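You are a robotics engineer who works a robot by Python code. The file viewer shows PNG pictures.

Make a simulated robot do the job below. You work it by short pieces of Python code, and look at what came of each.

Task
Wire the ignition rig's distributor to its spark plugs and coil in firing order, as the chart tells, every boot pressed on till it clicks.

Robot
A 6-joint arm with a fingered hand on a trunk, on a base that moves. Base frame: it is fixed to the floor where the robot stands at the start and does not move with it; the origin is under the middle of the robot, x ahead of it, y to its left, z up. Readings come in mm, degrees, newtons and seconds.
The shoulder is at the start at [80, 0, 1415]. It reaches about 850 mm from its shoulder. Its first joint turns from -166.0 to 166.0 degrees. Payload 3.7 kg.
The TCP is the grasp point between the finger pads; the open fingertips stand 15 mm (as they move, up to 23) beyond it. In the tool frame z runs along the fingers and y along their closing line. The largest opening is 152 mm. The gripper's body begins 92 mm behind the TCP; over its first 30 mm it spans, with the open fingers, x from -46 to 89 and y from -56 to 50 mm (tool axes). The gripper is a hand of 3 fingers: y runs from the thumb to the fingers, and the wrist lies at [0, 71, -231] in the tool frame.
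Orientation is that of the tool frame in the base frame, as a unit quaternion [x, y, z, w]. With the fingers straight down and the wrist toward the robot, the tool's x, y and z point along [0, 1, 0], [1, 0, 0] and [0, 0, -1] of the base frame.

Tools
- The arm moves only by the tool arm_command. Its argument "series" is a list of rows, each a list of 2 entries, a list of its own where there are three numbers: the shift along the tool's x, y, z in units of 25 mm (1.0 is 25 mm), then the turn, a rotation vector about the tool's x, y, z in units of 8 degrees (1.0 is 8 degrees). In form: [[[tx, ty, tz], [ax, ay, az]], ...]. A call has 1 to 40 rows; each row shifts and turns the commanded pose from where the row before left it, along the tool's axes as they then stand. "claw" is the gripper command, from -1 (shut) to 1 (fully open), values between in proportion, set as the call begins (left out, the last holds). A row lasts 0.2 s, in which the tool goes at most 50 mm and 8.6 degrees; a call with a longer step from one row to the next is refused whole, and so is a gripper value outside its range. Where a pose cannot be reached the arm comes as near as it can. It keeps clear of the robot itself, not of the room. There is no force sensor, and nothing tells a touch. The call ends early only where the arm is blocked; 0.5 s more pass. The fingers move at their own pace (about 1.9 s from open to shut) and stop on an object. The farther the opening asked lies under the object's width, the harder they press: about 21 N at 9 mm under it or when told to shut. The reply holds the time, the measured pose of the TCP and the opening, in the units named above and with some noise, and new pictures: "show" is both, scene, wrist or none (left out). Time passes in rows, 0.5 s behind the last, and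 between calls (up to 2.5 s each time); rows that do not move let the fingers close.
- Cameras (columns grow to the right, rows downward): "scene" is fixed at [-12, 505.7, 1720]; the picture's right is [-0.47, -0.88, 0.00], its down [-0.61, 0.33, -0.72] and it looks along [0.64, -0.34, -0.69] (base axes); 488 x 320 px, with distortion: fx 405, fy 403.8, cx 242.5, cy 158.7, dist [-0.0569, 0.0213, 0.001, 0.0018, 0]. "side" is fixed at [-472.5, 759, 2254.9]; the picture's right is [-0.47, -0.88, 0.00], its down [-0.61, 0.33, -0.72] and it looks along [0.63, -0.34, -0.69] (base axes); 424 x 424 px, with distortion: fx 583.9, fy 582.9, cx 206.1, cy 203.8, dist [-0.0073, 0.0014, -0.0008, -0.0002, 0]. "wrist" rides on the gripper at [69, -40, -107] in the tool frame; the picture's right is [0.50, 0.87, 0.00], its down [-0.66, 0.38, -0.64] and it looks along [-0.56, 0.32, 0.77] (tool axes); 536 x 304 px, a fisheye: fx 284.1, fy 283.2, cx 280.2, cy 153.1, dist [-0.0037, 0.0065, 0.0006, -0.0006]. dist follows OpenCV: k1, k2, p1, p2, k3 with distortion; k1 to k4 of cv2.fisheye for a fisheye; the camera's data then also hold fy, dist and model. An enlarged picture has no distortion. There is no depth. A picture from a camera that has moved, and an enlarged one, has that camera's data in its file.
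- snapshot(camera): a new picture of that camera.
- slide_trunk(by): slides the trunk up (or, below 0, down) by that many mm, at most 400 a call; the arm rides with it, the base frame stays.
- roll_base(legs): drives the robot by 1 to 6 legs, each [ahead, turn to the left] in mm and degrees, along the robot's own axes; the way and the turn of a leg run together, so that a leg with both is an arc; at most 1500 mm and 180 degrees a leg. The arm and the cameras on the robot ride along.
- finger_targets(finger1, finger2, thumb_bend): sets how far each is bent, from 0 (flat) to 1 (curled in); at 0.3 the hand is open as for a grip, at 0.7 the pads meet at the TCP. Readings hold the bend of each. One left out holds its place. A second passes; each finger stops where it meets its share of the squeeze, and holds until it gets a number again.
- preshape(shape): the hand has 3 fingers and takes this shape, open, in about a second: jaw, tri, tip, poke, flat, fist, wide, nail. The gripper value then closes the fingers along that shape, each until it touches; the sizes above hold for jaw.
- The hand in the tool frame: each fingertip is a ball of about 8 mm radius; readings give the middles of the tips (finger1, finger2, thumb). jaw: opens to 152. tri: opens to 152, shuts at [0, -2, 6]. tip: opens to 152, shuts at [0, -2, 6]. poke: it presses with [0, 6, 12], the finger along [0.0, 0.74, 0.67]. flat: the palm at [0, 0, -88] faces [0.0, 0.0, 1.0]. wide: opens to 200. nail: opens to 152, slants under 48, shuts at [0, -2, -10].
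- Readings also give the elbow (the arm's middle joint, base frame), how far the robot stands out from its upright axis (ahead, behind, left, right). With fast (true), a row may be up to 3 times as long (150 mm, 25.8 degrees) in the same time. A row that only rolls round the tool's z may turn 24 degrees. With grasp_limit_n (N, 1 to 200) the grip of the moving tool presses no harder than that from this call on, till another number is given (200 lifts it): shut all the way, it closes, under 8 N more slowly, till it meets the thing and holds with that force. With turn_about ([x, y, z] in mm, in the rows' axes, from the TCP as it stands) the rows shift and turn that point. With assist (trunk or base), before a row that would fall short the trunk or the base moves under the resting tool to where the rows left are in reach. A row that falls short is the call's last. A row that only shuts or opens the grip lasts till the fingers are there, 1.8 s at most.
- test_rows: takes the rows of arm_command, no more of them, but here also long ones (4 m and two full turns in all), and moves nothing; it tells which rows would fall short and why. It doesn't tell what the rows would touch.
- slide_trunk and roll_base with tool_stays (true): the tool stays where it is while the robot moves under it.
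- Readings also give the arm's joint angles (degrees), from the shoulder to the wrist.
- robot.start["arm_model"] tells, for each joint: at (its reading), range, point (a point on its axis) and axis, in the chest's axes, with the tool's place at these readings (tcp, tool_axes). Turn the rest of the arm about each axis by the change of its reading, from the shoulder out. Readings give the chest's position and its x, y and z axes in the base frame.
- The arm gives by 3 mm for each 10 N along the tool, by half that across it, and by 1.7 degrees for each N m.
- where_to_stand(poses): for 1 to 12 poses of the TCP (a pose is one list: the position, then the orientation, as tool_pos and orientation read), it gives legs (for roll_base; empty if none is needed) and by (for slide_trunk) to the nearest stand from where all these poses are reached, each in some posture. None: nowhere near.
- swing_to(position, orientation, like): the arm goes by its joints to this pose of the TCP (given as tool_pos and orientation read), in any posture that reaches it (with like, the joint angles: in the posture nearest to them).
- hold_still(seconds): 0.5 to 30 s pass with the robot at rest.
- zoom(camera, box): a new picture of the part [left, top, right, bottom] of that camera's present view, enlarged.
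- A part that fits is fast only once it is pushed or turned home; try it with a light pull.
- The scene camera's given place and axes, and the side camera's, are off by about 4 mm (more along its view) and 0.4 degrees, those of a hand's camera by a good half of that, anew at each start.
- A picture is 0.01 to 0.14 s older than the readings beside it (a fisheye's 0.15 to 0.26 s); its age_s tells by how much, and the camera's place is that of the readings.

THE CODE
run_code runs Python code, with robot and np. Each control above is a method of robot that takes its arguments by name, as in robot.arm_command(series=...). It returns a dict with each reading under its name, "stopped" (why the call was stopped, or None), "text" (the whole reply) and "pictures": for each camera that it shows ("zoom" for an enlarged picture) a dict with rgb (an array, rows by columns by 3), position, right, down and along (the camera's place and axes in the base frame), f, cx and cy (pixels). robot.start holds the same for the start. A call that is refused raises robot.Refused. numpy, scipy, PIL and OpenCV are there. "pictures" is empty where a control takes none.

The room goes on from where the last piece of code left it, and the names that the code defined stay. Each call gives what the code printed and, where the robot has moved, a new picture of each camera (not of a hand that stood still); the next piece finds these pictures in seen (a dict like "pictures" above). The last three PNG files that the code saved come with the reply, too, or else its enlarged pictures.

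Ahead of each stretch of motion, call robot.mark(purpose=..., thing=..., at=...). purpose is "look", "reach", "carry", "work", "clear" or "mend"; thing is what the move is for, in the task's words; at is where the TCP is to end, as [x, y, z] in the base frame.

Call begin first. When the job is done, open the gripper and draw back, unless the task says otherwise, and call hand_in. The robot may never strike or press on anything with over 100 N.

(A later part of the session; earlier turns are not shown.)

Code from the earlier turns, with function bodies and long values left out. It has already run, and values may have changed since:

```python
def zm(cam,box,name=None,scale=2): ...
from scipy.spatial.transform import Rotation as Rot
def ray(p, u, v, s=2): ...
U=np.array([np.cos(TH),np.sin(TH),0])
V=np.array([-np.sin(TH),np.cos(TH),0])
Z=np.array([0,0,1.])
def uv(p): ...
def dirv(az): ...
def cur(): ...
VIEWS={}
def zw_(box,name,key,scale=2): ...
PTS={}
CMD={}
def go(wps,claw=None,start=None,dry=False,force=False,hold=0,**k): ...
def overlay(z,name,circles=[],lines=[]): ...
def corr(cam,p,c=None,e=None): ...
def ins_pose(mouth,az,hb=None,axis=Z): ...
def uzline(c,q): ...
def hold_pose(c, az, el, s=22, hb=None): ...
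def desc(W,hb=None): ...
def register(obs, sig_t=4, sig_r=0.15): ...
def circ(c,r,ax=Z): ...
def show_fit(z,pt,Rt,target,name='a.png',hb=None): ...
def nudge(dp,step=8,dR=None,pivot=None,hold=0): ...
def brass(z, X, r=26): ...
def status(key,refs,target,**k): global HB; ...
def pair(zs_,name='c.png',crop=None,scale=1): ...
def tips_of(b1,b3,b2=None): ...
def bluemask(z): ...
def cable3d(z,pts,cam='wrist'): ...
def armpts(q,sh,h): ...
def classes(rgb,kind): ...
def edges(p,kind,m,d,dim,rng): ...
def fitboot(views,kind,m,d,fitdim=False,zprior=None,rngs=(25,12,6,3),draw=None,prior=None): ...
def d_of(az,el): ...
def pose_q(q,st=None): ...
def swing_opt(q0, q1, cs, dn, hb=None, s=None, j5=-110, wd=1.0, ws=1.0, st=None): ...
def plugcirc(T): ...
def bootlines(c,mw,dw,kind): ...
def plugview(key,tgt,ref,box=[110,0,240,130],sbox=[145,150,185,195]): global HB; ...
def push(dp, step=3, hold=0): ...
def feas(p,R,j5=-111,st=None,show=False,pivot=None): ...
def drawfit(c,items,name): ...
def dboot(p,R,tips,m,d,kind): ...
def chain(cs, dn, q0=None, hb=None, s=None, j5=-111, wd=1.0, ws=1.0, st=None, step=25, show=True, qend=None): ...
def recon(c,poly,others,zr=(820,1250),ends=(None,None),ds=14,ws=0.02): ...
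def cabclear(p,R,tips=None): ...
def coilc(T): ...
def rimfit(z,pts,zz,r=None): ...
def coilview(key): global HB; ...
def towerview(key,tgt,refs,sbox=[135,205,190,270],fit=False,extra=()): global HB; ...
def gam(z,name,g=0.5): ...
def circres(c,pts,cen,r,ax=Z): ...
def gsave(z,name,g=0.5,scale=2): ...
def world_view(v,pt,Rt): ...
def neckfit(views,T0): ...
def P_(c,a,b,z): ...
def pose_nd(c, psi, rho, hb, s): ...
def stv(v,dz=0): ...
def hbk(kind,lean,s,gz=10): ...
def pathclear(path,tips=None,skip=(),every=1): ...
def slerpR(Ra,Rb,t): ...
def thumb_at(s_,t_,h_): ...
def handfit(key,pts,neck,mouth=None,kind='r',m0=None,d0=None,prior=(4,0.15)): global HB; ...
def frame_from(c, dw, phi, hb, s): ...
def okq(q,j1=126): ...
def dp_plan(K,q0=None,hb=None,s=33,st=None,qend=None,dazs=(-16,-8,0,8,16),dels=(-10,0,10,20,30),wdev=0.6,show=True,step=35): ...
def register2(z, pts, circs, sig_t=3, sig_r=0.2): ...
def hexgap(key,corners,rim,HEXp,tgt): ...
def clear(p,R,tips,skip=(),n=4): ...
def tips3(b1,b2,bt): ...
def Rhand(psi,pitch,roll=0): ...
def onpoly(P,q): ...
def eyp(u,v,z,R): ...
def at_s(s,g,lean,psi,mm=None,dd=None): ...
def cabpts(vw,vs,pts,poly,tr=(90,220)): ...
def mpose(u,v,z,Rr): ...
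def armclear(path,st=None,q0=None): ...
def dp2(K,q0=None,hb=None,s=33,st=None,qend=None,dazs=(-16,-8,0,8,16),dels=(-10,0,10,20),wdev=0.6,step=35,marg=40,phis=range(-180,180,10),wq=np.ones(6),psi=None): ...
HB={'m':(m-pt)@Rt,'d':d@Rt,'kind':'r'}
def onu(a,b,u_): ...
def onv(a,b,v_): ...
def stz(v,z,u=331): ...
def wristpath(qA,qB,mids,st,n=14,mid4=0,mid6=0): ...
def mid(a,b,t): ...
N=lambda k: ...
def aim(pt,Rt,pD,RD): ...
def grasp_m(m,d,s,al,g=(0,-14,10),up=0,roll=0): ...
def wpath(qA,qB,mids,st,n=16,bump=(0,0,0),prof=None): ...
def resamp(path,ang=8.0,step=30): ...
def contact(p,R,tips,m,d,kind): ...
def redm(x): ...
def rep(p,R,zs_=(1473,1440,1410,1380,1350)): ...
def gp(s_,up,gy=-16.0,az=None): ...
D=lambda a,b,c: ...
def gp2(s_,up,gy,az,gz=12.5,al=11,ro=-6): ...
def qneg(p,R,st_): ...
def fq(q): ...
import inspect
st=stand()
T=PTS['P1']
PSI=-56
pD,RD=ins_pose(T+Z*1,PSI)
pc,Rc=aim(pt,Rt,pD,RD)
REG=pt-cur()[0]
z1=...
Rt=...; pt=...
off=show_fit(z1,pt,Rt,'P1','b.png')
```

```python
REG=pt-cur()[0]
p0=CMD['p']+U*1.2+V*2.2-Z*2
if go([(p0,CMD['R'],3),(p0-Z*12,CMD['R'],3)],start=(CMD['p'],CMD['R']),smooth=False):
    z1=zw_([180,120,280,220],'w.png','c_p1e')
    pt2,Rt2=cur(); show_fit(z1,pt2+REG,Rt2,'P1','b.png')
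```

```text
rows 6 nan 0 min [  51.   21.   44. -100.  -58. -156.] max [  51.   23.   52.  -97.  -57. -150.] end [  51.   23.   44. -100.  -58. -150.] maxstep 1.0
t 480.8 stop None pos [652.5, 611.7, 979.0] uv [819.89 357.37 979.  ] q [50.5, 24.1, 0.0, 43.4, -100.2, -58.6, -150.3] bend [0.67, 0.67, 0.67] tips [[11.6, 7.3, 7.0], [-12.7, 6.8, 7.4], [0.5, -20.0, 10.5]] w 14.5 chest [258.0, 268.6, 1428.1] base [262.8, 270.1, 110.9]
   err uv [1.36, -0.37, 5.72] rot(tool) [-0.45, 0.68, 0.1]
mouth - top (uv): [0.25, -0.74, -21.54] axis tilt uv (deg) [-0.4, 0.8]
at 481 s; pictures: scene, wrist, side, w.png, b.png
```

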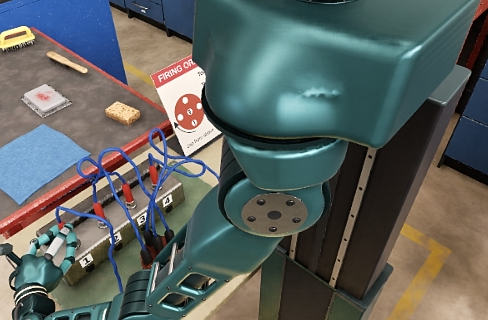

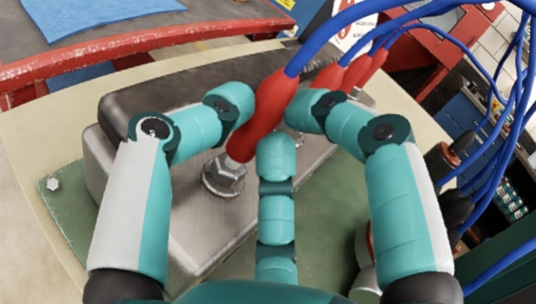

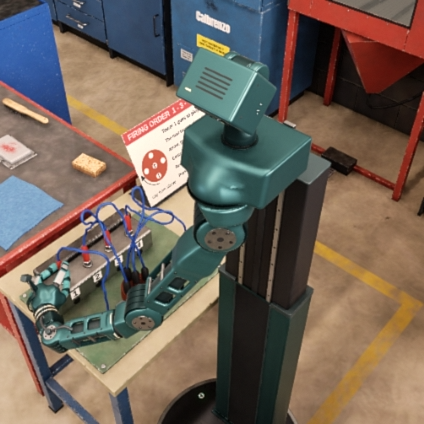

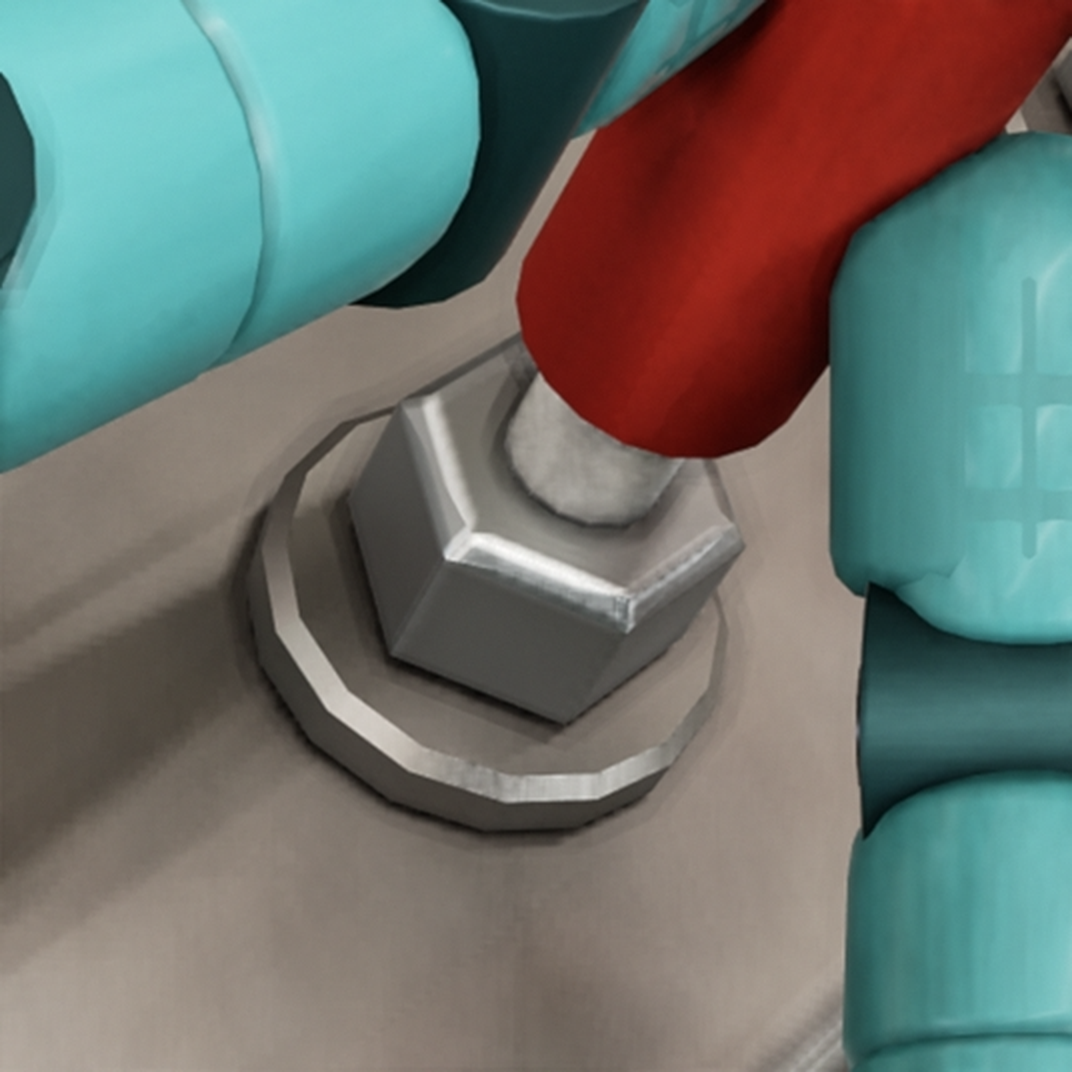

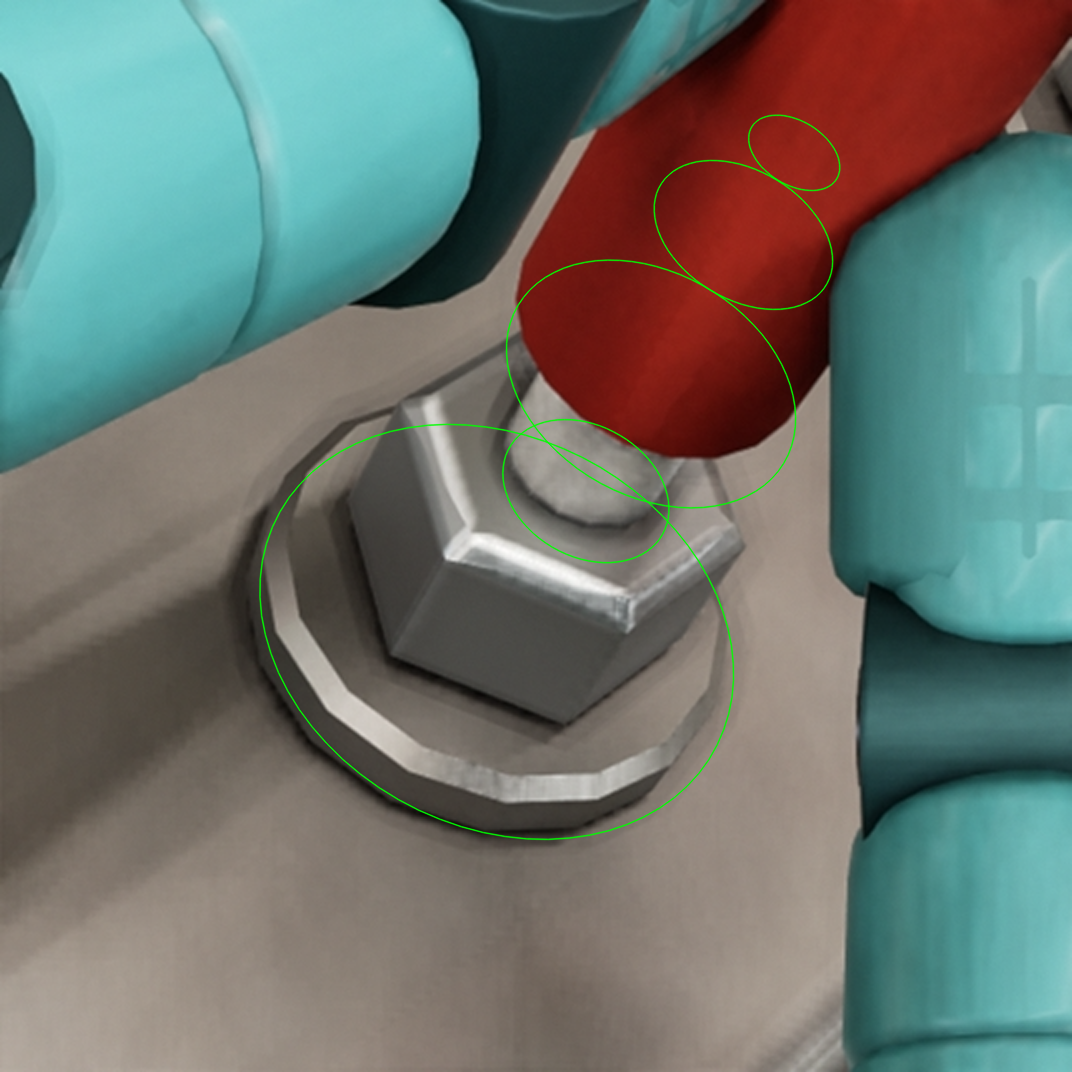

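```python
z2=zw_([190,40,350,200],'w.png','c_p1f')
pt,Rt=register2(z1,[(z1,T-Z*31.3,578,463)],[(z1,T-Z*47.5,16,[(249,575),(257,660),(310,742),(390,802),(485,830),(570,829),(645,795),(705,720),(728,630),(390,410),(345,423),(285,475)])])
print(uv(pt).round(1))
zm('scene',[0,190,130,320],'s2.png')
```

```text
reg shift uv [-0.6, -3.29, -4.92] rot [0.03, 0.01, -0.0] res [-0.1, -0.0, -0.1, -0.2, 0.1, 0.2, 0.2, 0.1, 0.1, -0.1, -0.2, 0.4, 0.2, 0.1, -0.2]
[819.3 354.1 974.1]
at 481 s; pictures: w.png, s2.png
```

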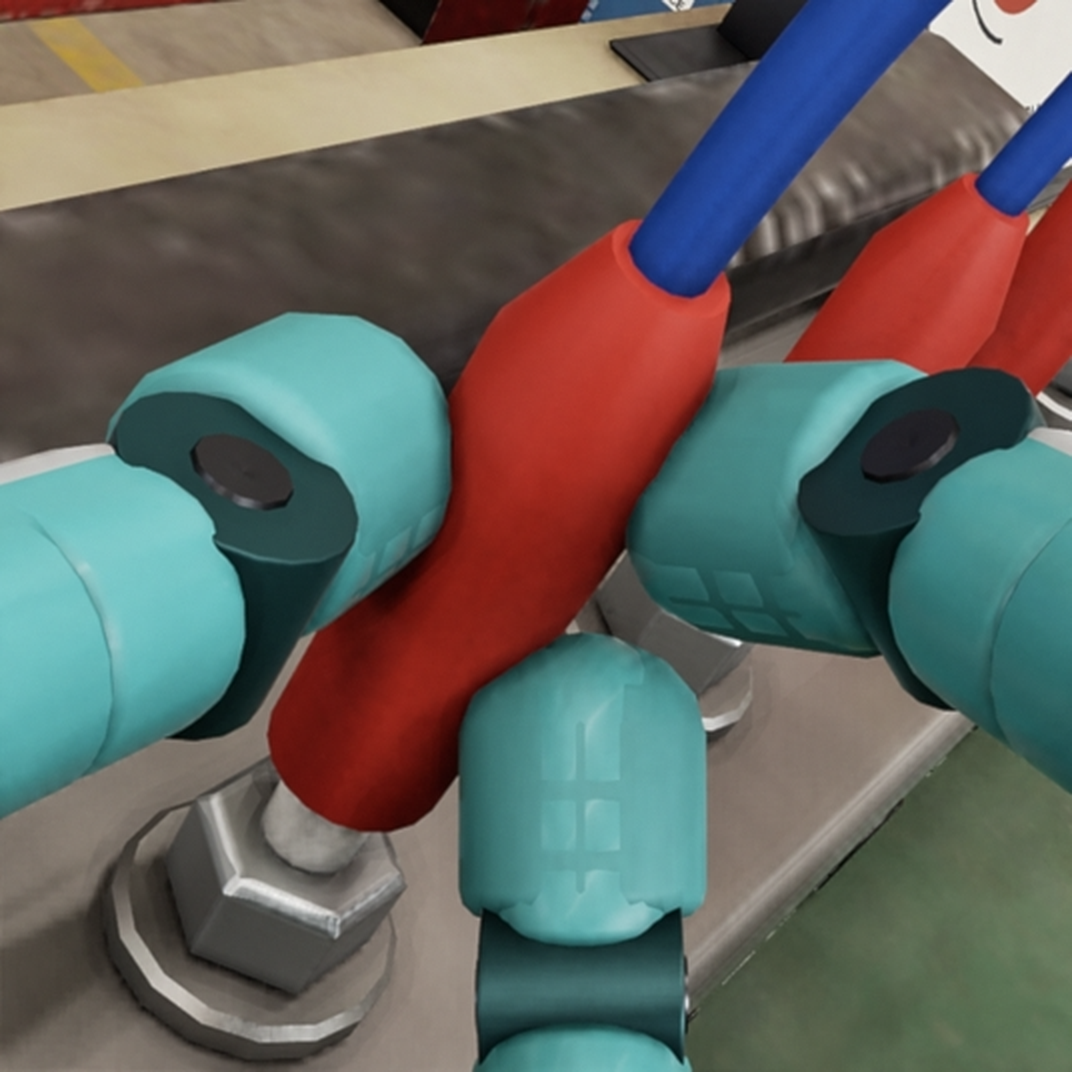

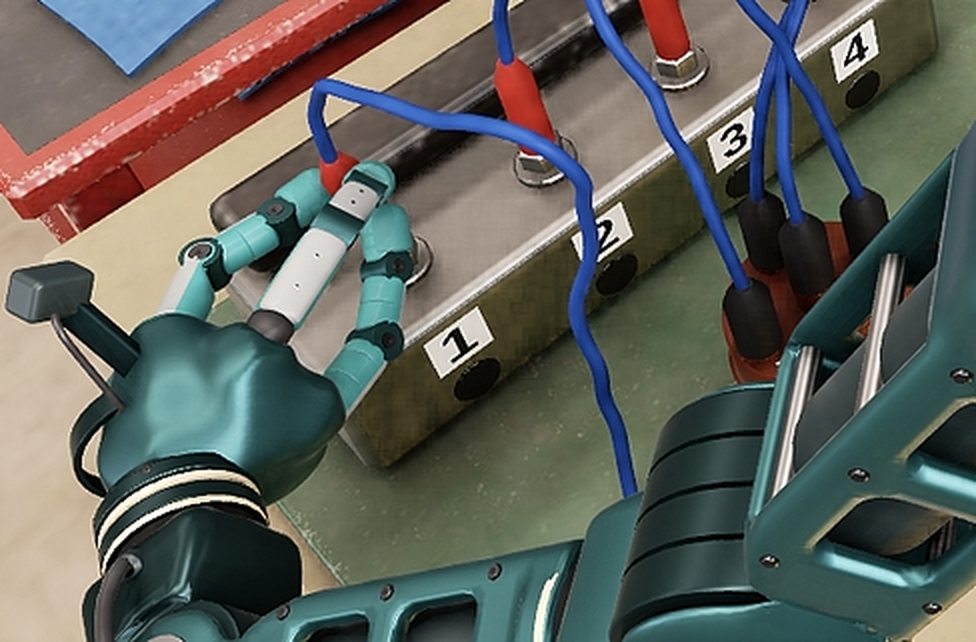

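```python
HB0=dict(HB)
handfit('c_p1f',[(318,633),(295,677),(272,718),(268,740),(277,775),(305,808),(345,828),(385,831),(420,820),(455,780),(458,385),(497,313),(622,555),(578,615)],(676,260),prior=(4,0.2))
off=show_fit(z1,pt,Rt,'P1','b.png')
```

```text
m [-36.5  -4.6  21.9] d [0.979, -0.042, -0.199] lean 11.5 yaw -2.4 e 0.64 [[49.6, 14.9, -5.0], [25.7, 15.7, -9.5], [39.2, 14.3, -3.8]]
mouth - top (uv): [1.1, -3.71, -21.31] axis tilt uv (deg) [-2.6, 4.7]
at 481 s; pictures: a.png, b.png
```

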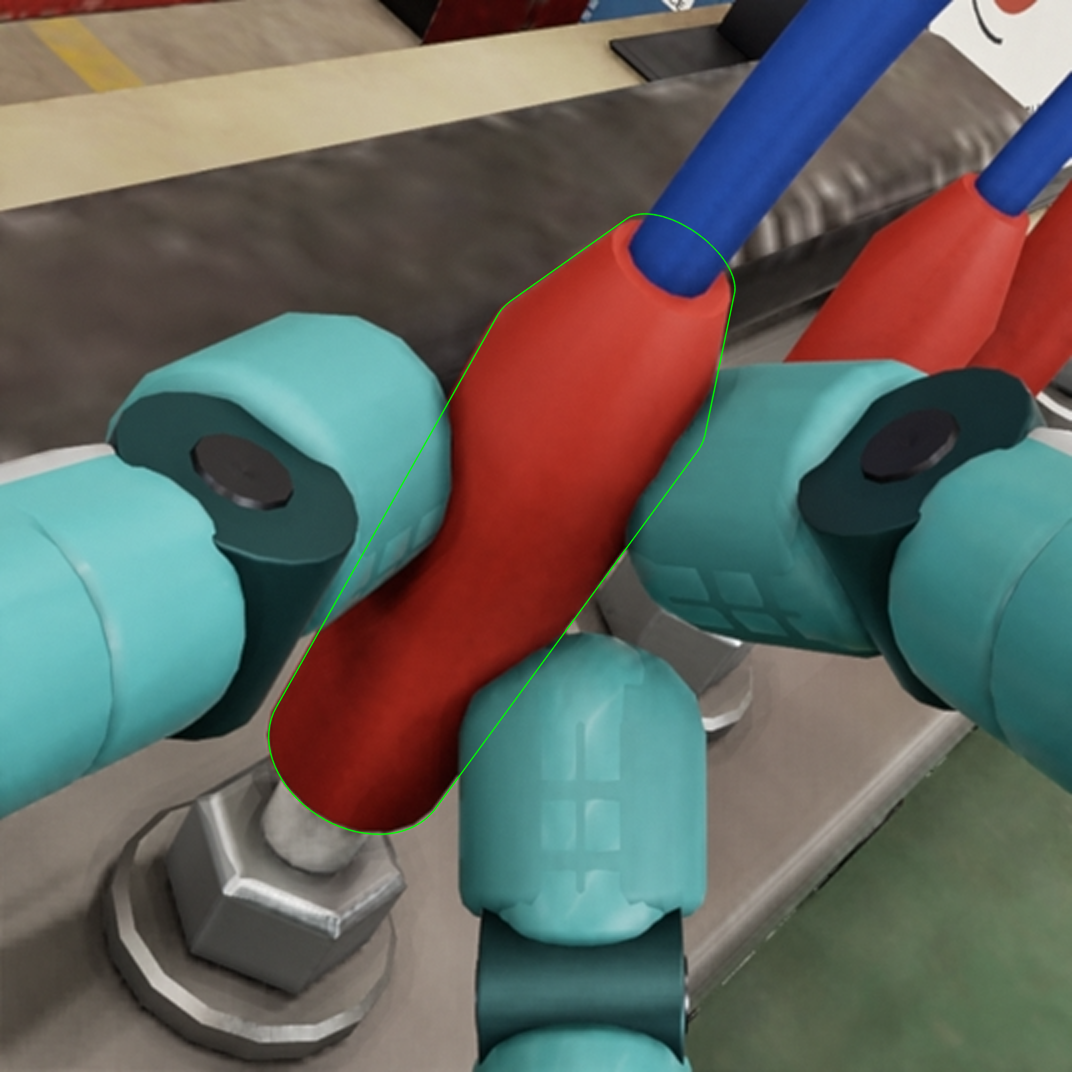

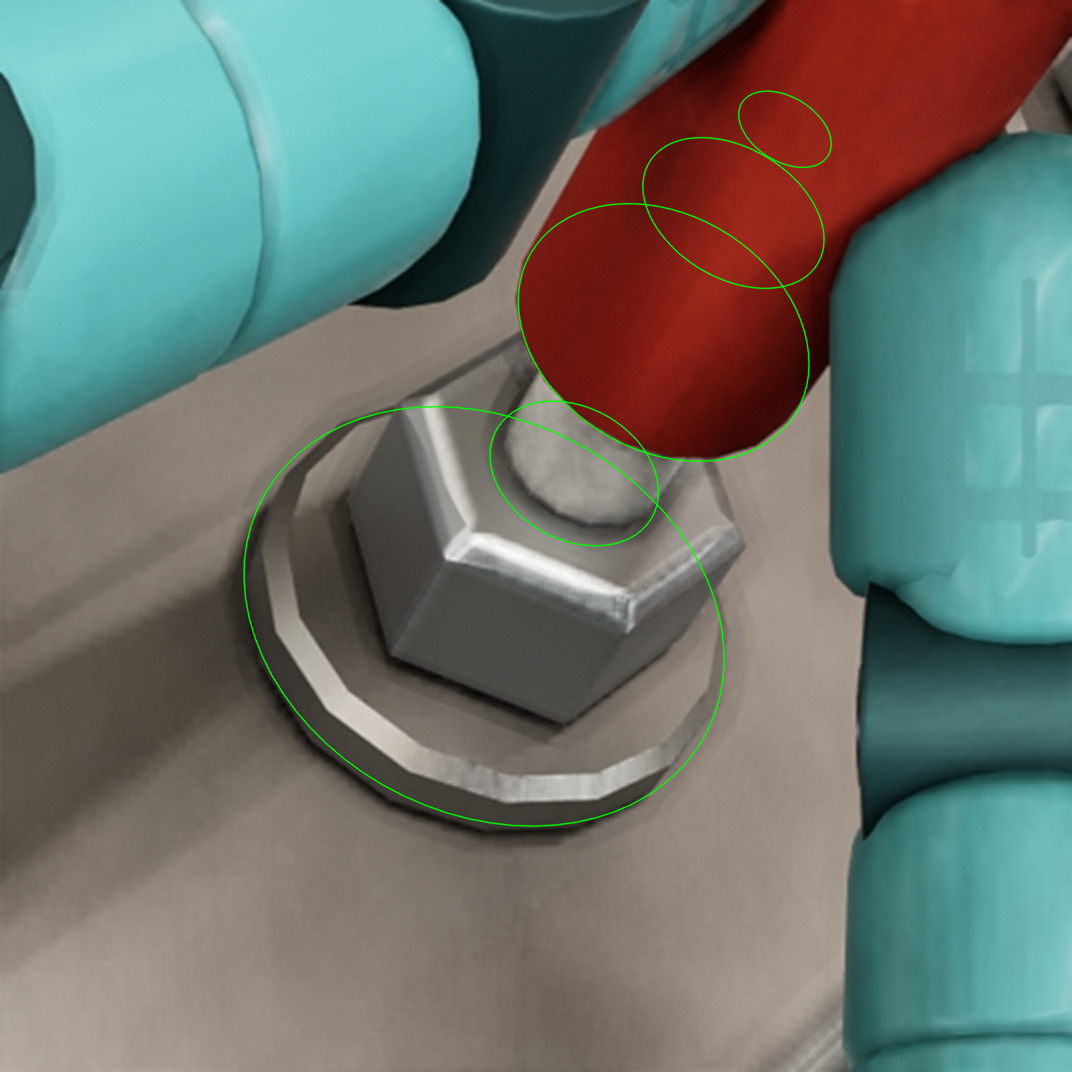

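```python
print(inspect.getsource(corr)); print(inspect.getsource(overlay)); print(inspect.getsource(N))
zs=zm('scene',[35,195,116,248],'s2.png'); zd=zm('side',[35,235,106,306],'s1.png')
for z_,nm in ((zs,'a.png'),(zd,'b.png')):
    L=[np.array([PTS[k]-Z*47,PTS[k]+Z*60]) for k in ('P1','P2')]+[circ(PTS[k]-Z*47.5,16) for k in ('P1','P2')]+[circ(PTS['P2']+Z*33.3,4.75),circ(PTS['P1']+Z*44,4.75)]
    overlay(corr(z_),nm,[],L)
```

```text
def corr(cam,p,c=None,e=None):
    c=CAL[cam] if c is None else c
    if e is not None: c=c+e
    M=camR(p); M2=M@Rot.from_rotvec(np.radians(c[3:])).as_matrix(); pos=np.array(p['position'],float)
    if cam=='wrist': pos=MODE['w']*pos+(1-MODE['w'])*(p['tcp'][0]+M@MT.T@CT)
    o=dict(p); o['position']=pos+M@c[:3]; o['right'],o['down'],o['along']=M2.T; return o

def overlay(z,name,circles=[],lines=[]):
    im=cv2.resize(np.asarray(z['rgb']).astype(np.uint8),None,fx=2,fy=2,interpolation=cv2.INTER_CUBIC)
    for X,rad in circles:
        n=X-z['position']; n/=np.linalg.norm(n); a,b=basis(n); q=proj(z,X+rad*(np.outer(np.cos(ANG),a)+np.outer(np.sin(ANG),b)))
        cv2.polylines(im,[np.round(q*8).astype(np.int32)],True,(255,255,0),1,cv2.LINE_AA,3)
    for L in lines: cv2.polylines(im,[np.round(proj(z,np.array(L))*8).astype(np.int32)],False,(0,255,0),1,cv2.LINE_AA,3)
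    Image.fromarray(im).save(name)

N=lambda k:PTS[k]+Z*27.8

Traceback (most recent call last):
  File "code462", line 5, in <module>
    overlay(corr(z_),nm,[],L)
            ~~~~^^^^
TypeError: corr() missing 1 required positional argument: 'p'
at 481 s; pictures: s2.png, s1.png
```

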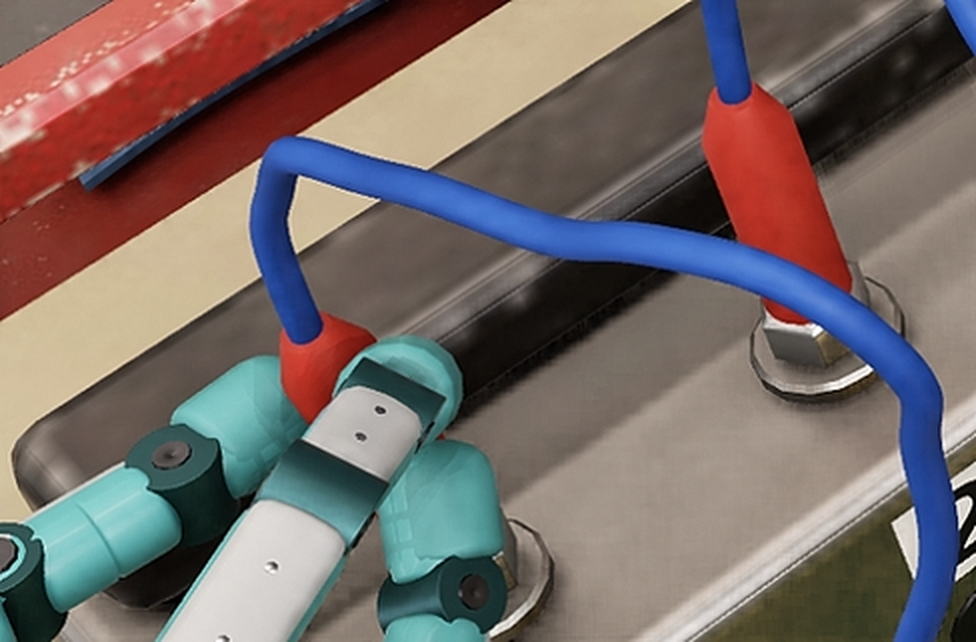

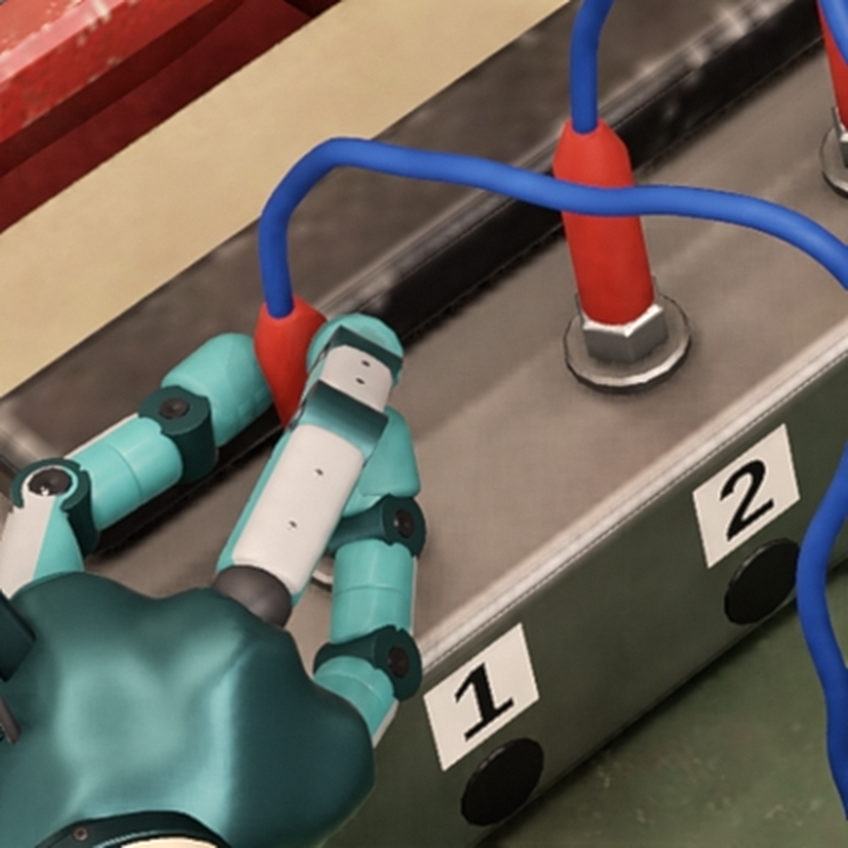

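```python
for cam,z_,nm in (('scene',zs,'a.png'),('side',zd,'b.png')):
    L=[np.array([PTS[k]-Z*47,PTS[k]+Z*60]) for k in ('P1','P2')]+[circ(PTS[k]-Z*47.5,16) for k in ('P1','P2')]+[circ(PTS['P2']+Z*33.3,4.75),circ(PTS['P1']+Z*44,4.75)]
    overlay(corr(cam,z_),nm,[],L)
def tri(rays):
    A=sum(np.eye(3)-np.outer(d,d) for o,d in rays); b=sum((np.eye(3)-np.outer(d,d))@o for o,d in rays); X=np.linalg.solve(A,b)
    return X,[round(float(np.linalg.norm((X-o)-d*((X-o)@d))),2) for o,d in rays]
wv=world_view(z2,pt,Rt)
for k,a,b,c in (('P1',(304,328),(280,307),(676,260)),('P2',(735,94),(585,126),(1000,194))):
    X,e=tri([ray(corr('scene',zs),*a),ray(corr('side',zd),*b),ray(wv,*c)]); print(k,uv(X-PTS[k]).round(1),e)
```

```text
P1 [-2.1  5.5 46.2] [0.96, 0.68, 1.52]
P2 [ 0.6 -1.6 31.8] [0.73, 0.55, 1.1]
at 481 s; pictures: a.png, b.png
```

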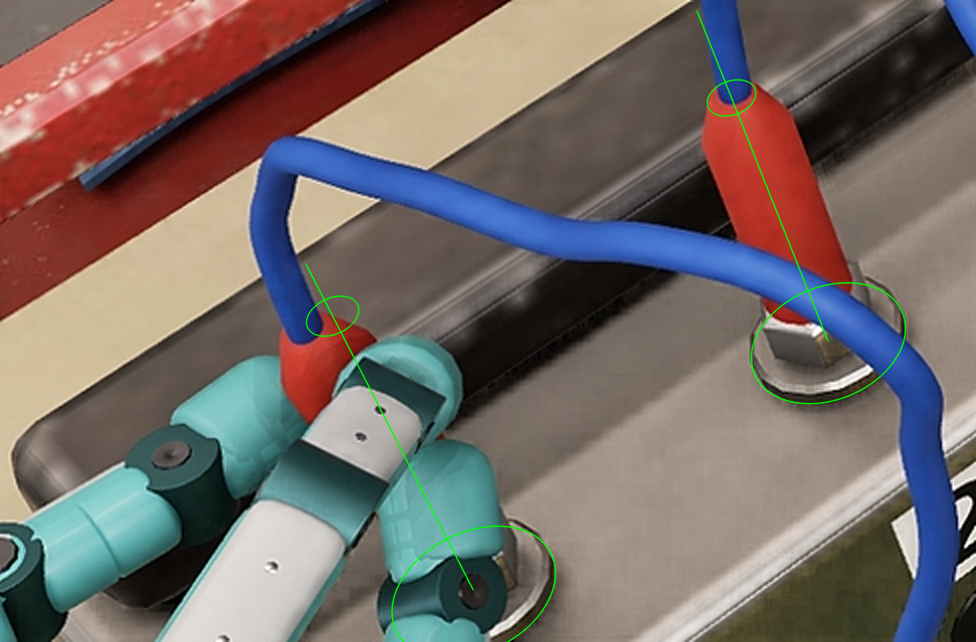

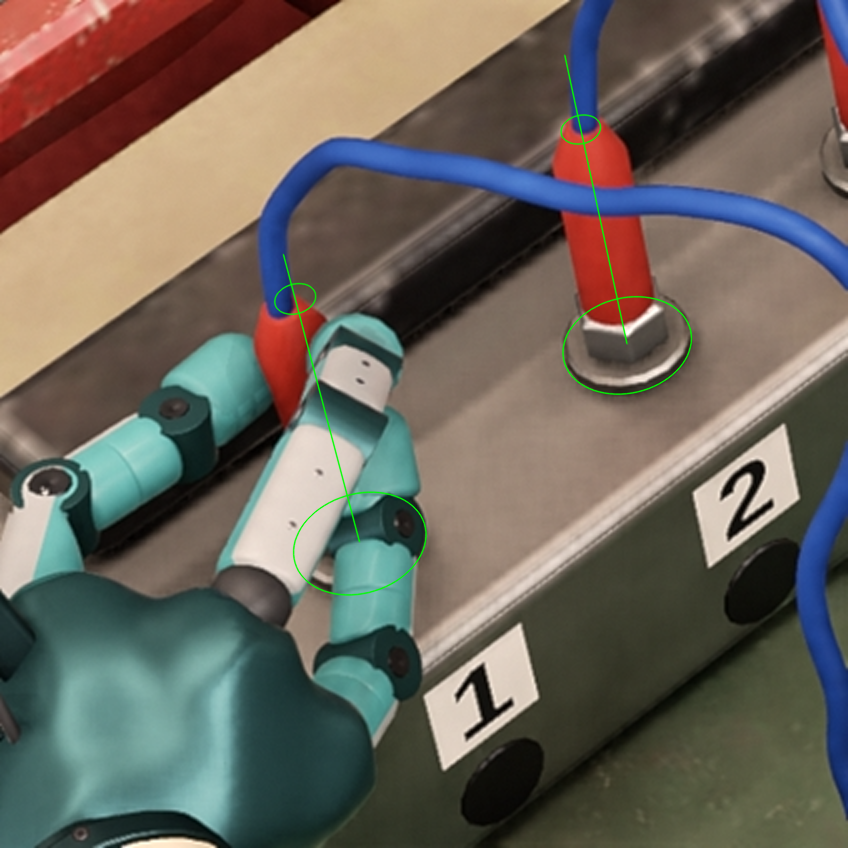

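```python
nk=T+U*(-2.3)+V*6.0+Z*46.5
ptt=nk-Rt@(HB['m']+HB['d']*64.6); pm,Rm=cur()
print('true-meas',uv(ptt-pm).round(1),'mouth',uv(ptt+Rt@HB['m']-T).round(1))
REG=ptt-pm
pD,RD=ins_pose(T-Z*18,PSI)
# free-air relation between commanded and measured pose
pc=pD-REG-(U*1.4+V*0.2+Z*0.3); Rc=RD
print(uv(pc-CMD['p']).round(1),np.degrees(Rot.from_matrix(CMD['R'].T@Rc).as_rotvec()).round(1))
print([qneg(pc-Z*h,Rc,st).round() for h in (0,10,22)])
```

```text
true-meas [-1.1  1.1 -1.4] mouth [  0.6   0.7 -17.8]
[ 1.1 -4.6  6.7] [-0.2 -4.8  0.4]
[array([  51.,   20.,   56.,  -91.,  -55., -159.]), array([  51.,   21.,   52.,  -93.,  -55., -155.]), array([  51.,   22.,   47.,  -96.,  -55., -150.])]
at 481 s; pictures: none, as the robot has not moved
```

```python
robot.mark(purpose='work',thing='press red boot of lead 1 onto spark plug 1',at=(pc-Z*14).round().tolist())
def chk(key):
    global zs,zd,z2
    z2=zw_([190,40,350,200],'w.png',key); zs=zm('scene',[35,195,116,248]); 
    L=[np.array([PTS[k]-Z*47,PTS[k]+Z*60]) for k in ('P1',)]+[circ(PTS['P1']+Z*h,4.75) for h in (33.3,40)]
    overlay(corr('scene',zs),'a.png',[],L)
if go([(pc,Rc,4),(pc-Z*6,Rc,3)],start=(CMD['p'],CMD['R']),smooth=False): chk('c_p1g')
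```

```text
rows 5 nan 0 min [  50.   20.   43. -100.  -58. -158.] max [  51.   24.   55.  -91.  -55. -150.] end [  51.   21.   54.  -92.  -55. -157.] maxstep 6.0
t 482.4 stop None pos [653.6, 609.3, 976.7] uv [820.12 354.74 976.7 ] q [51.3, 20.7, 0.0, 53.7, -92.3, -55.4, -156.8] bend [0.67, 0.67, 0.67] tips [[10.9, 6.2, 7.2], [-12.7, 6.8, 7.4], [0.5, -20.0, 10.5]] w 14.2 chest [257.1, 270.9, 1428.4] base [262.8, 270.1, 110.9]
   err uv [0.53, 1.58, 2.73] rot(tool) [-0.13, 0.33, 0.08]
at 483 s; pictures: scene, wrist, side, w.png, a.png
```

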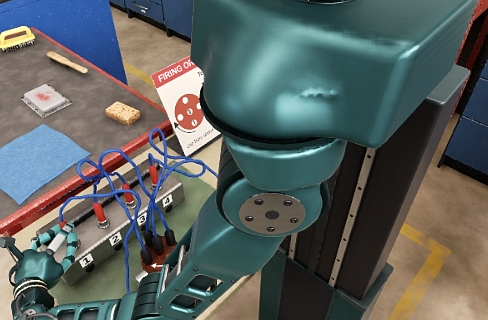

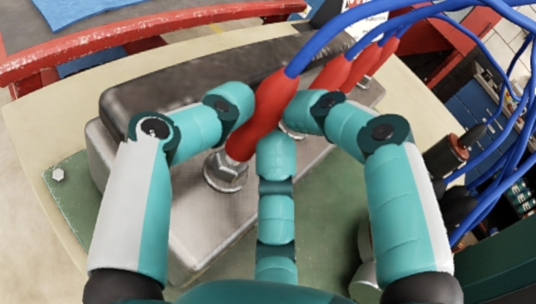

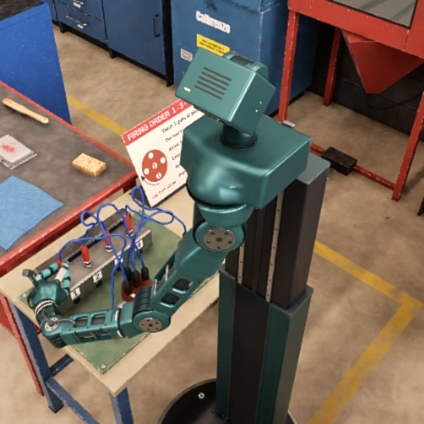

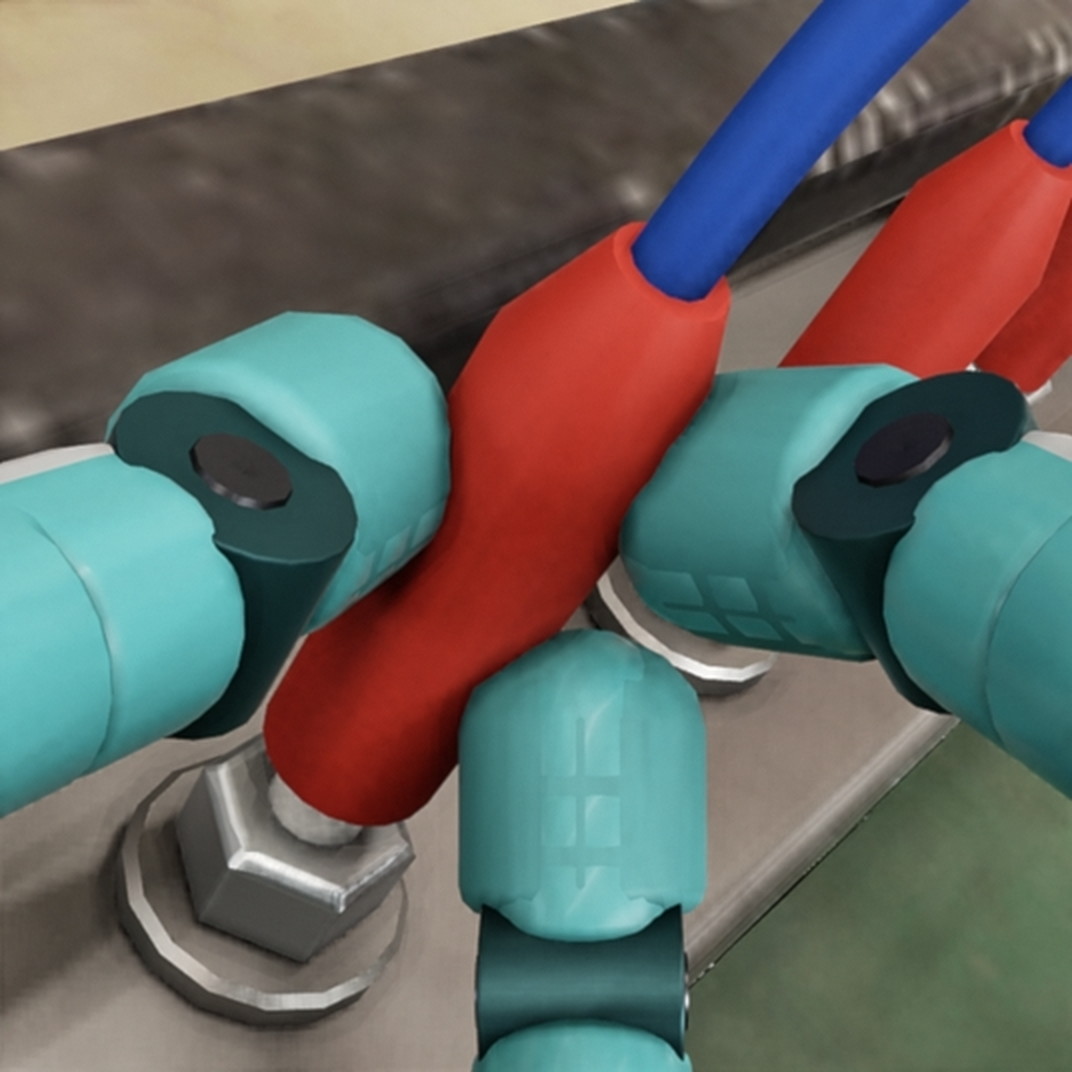

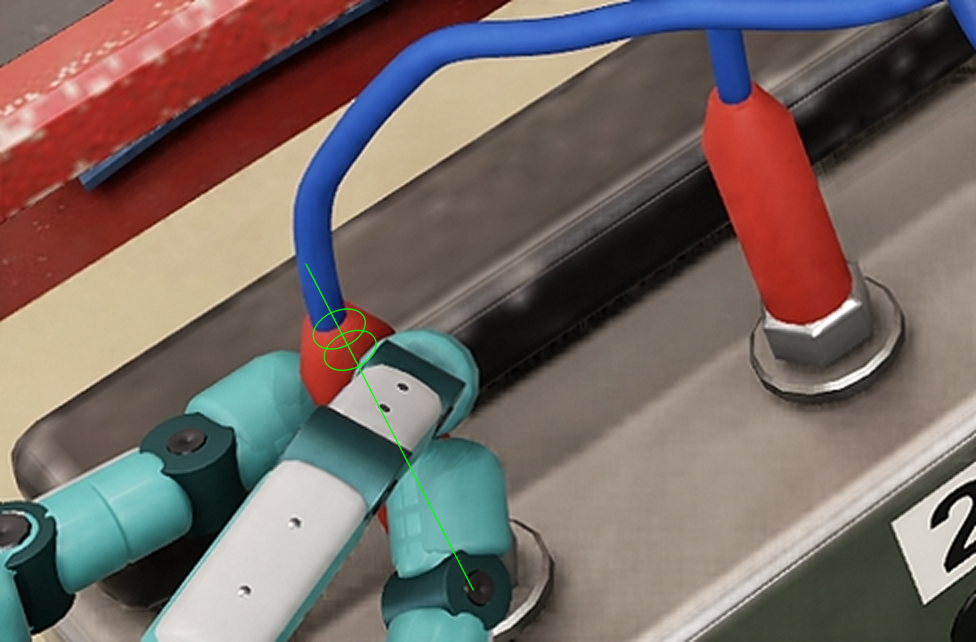

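```python
fw=dirv(PSI)
Rn=Rot.from_rotvec(np.radians(-1.2)*CMD['R'][:,1]).as_matrix()@CMD['R']
if go([(CMD['p']+fw*0.8-Z*8,Rn,2.7)],start=(CMD['p'],CMD['R']),smooth=False): chk('c_p1h')
```

```text
rows 3 nan 0 min [  52.   20.   53.  -92.  -55. -157.] max [  52.   21.   54.  -92.  -54. -155.] end [  52.   21.   53.  -92.  -54. -155.] maxstep 0.0
t 484.5 stop None pos [654.5, 607.5, 972.1] uv [820.36 352.75 972.1 ] q [51.6, 21.1, 0.0, 52.7, -91.9, -54.9, -156.0] bend [0.67, 0.67, 0.67] tips [[12.0, 7.4, 7.3], [-12.7, 6.8, 7.4], [0.5, -20.0, 10.5]] w 14.7 chest [256.8, 269.7, 1429.2] base [262.8, 270.1, 110.9]
   err uv [0.32, 0.24, 6.13] rot(tool) [-0.26, 0.61, 0.04]
at 484 s; pictures: scene, wrist, side, w.png, a.png
```

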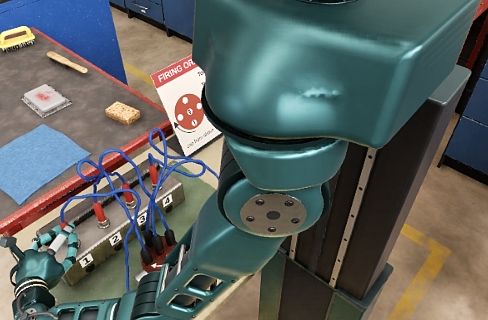

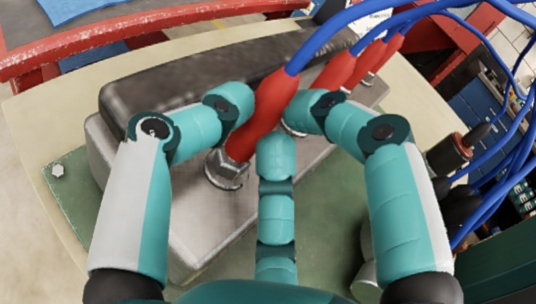

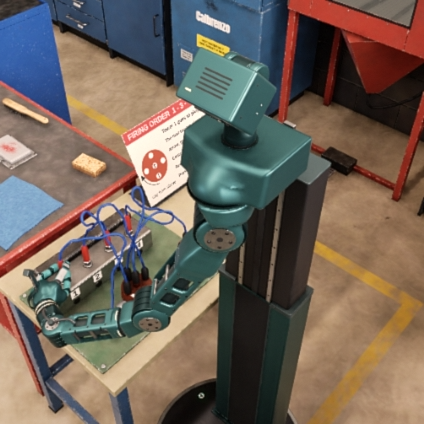

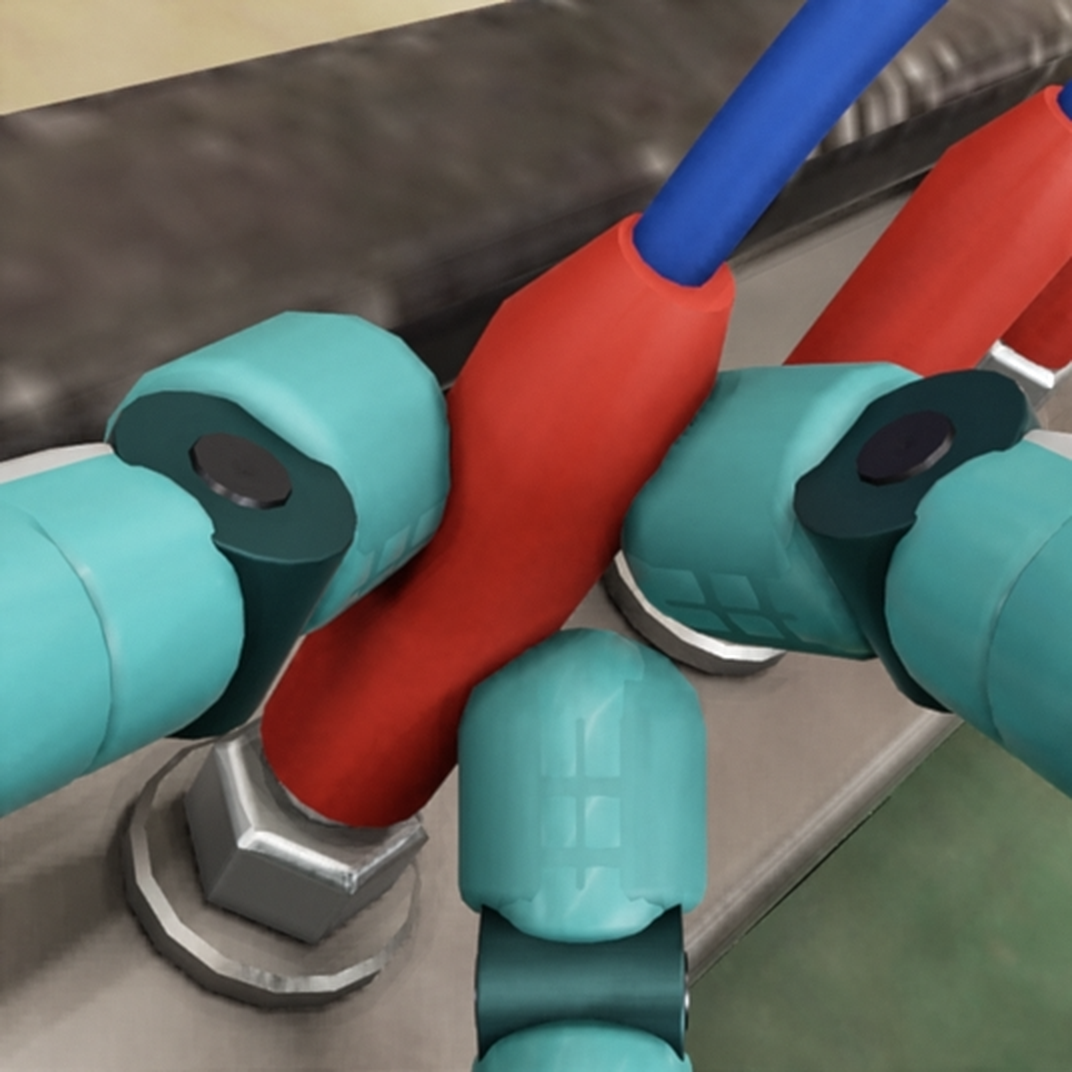

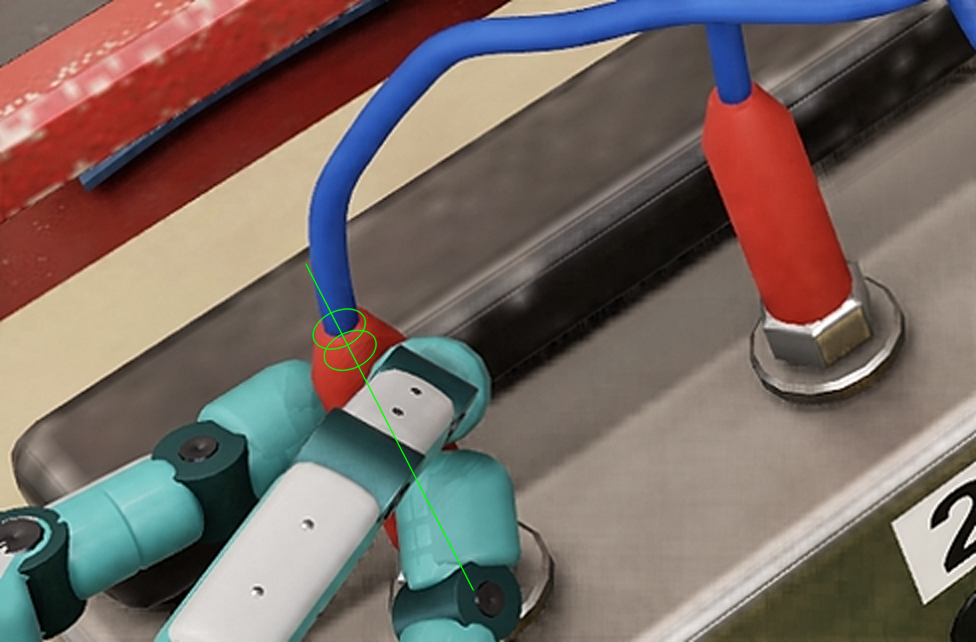

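```python
if push(-Z*5,step=2.5): chk('c_p1i')
```

```text
rows 2 nan 0 min [  52.   21.   50.  -93.  -54. -155.] max [  52.   22.   52.  -92.  -54. -153.] end [  52.   22.   50.  -93.  -54. -153.] maxstep 1.0
t 485.2 stop None pos [654.7, 607.4, 969.8] uv [820.52 352.59 969.8 ] q [51.6, 21.6, 0.0, 51.1, -92.9, -55.0, -154.6] bend [0.68, 0.68, 0.67] tips [[10.9, 6.2, 6.3], [-10.7, 7.7, 6.0], [-0.5, -20.3, 9.4]] w 14.4 chest [255.2, 267.3, 1429.8] base [262.8, 270.1, 110.9]
   err uv [0.48, 0.08, 8.83] rot(tool) [-0.22, 0.84, 0.12]
at 485 s; pictures: scene, wrist, side, w.png, a.png
```

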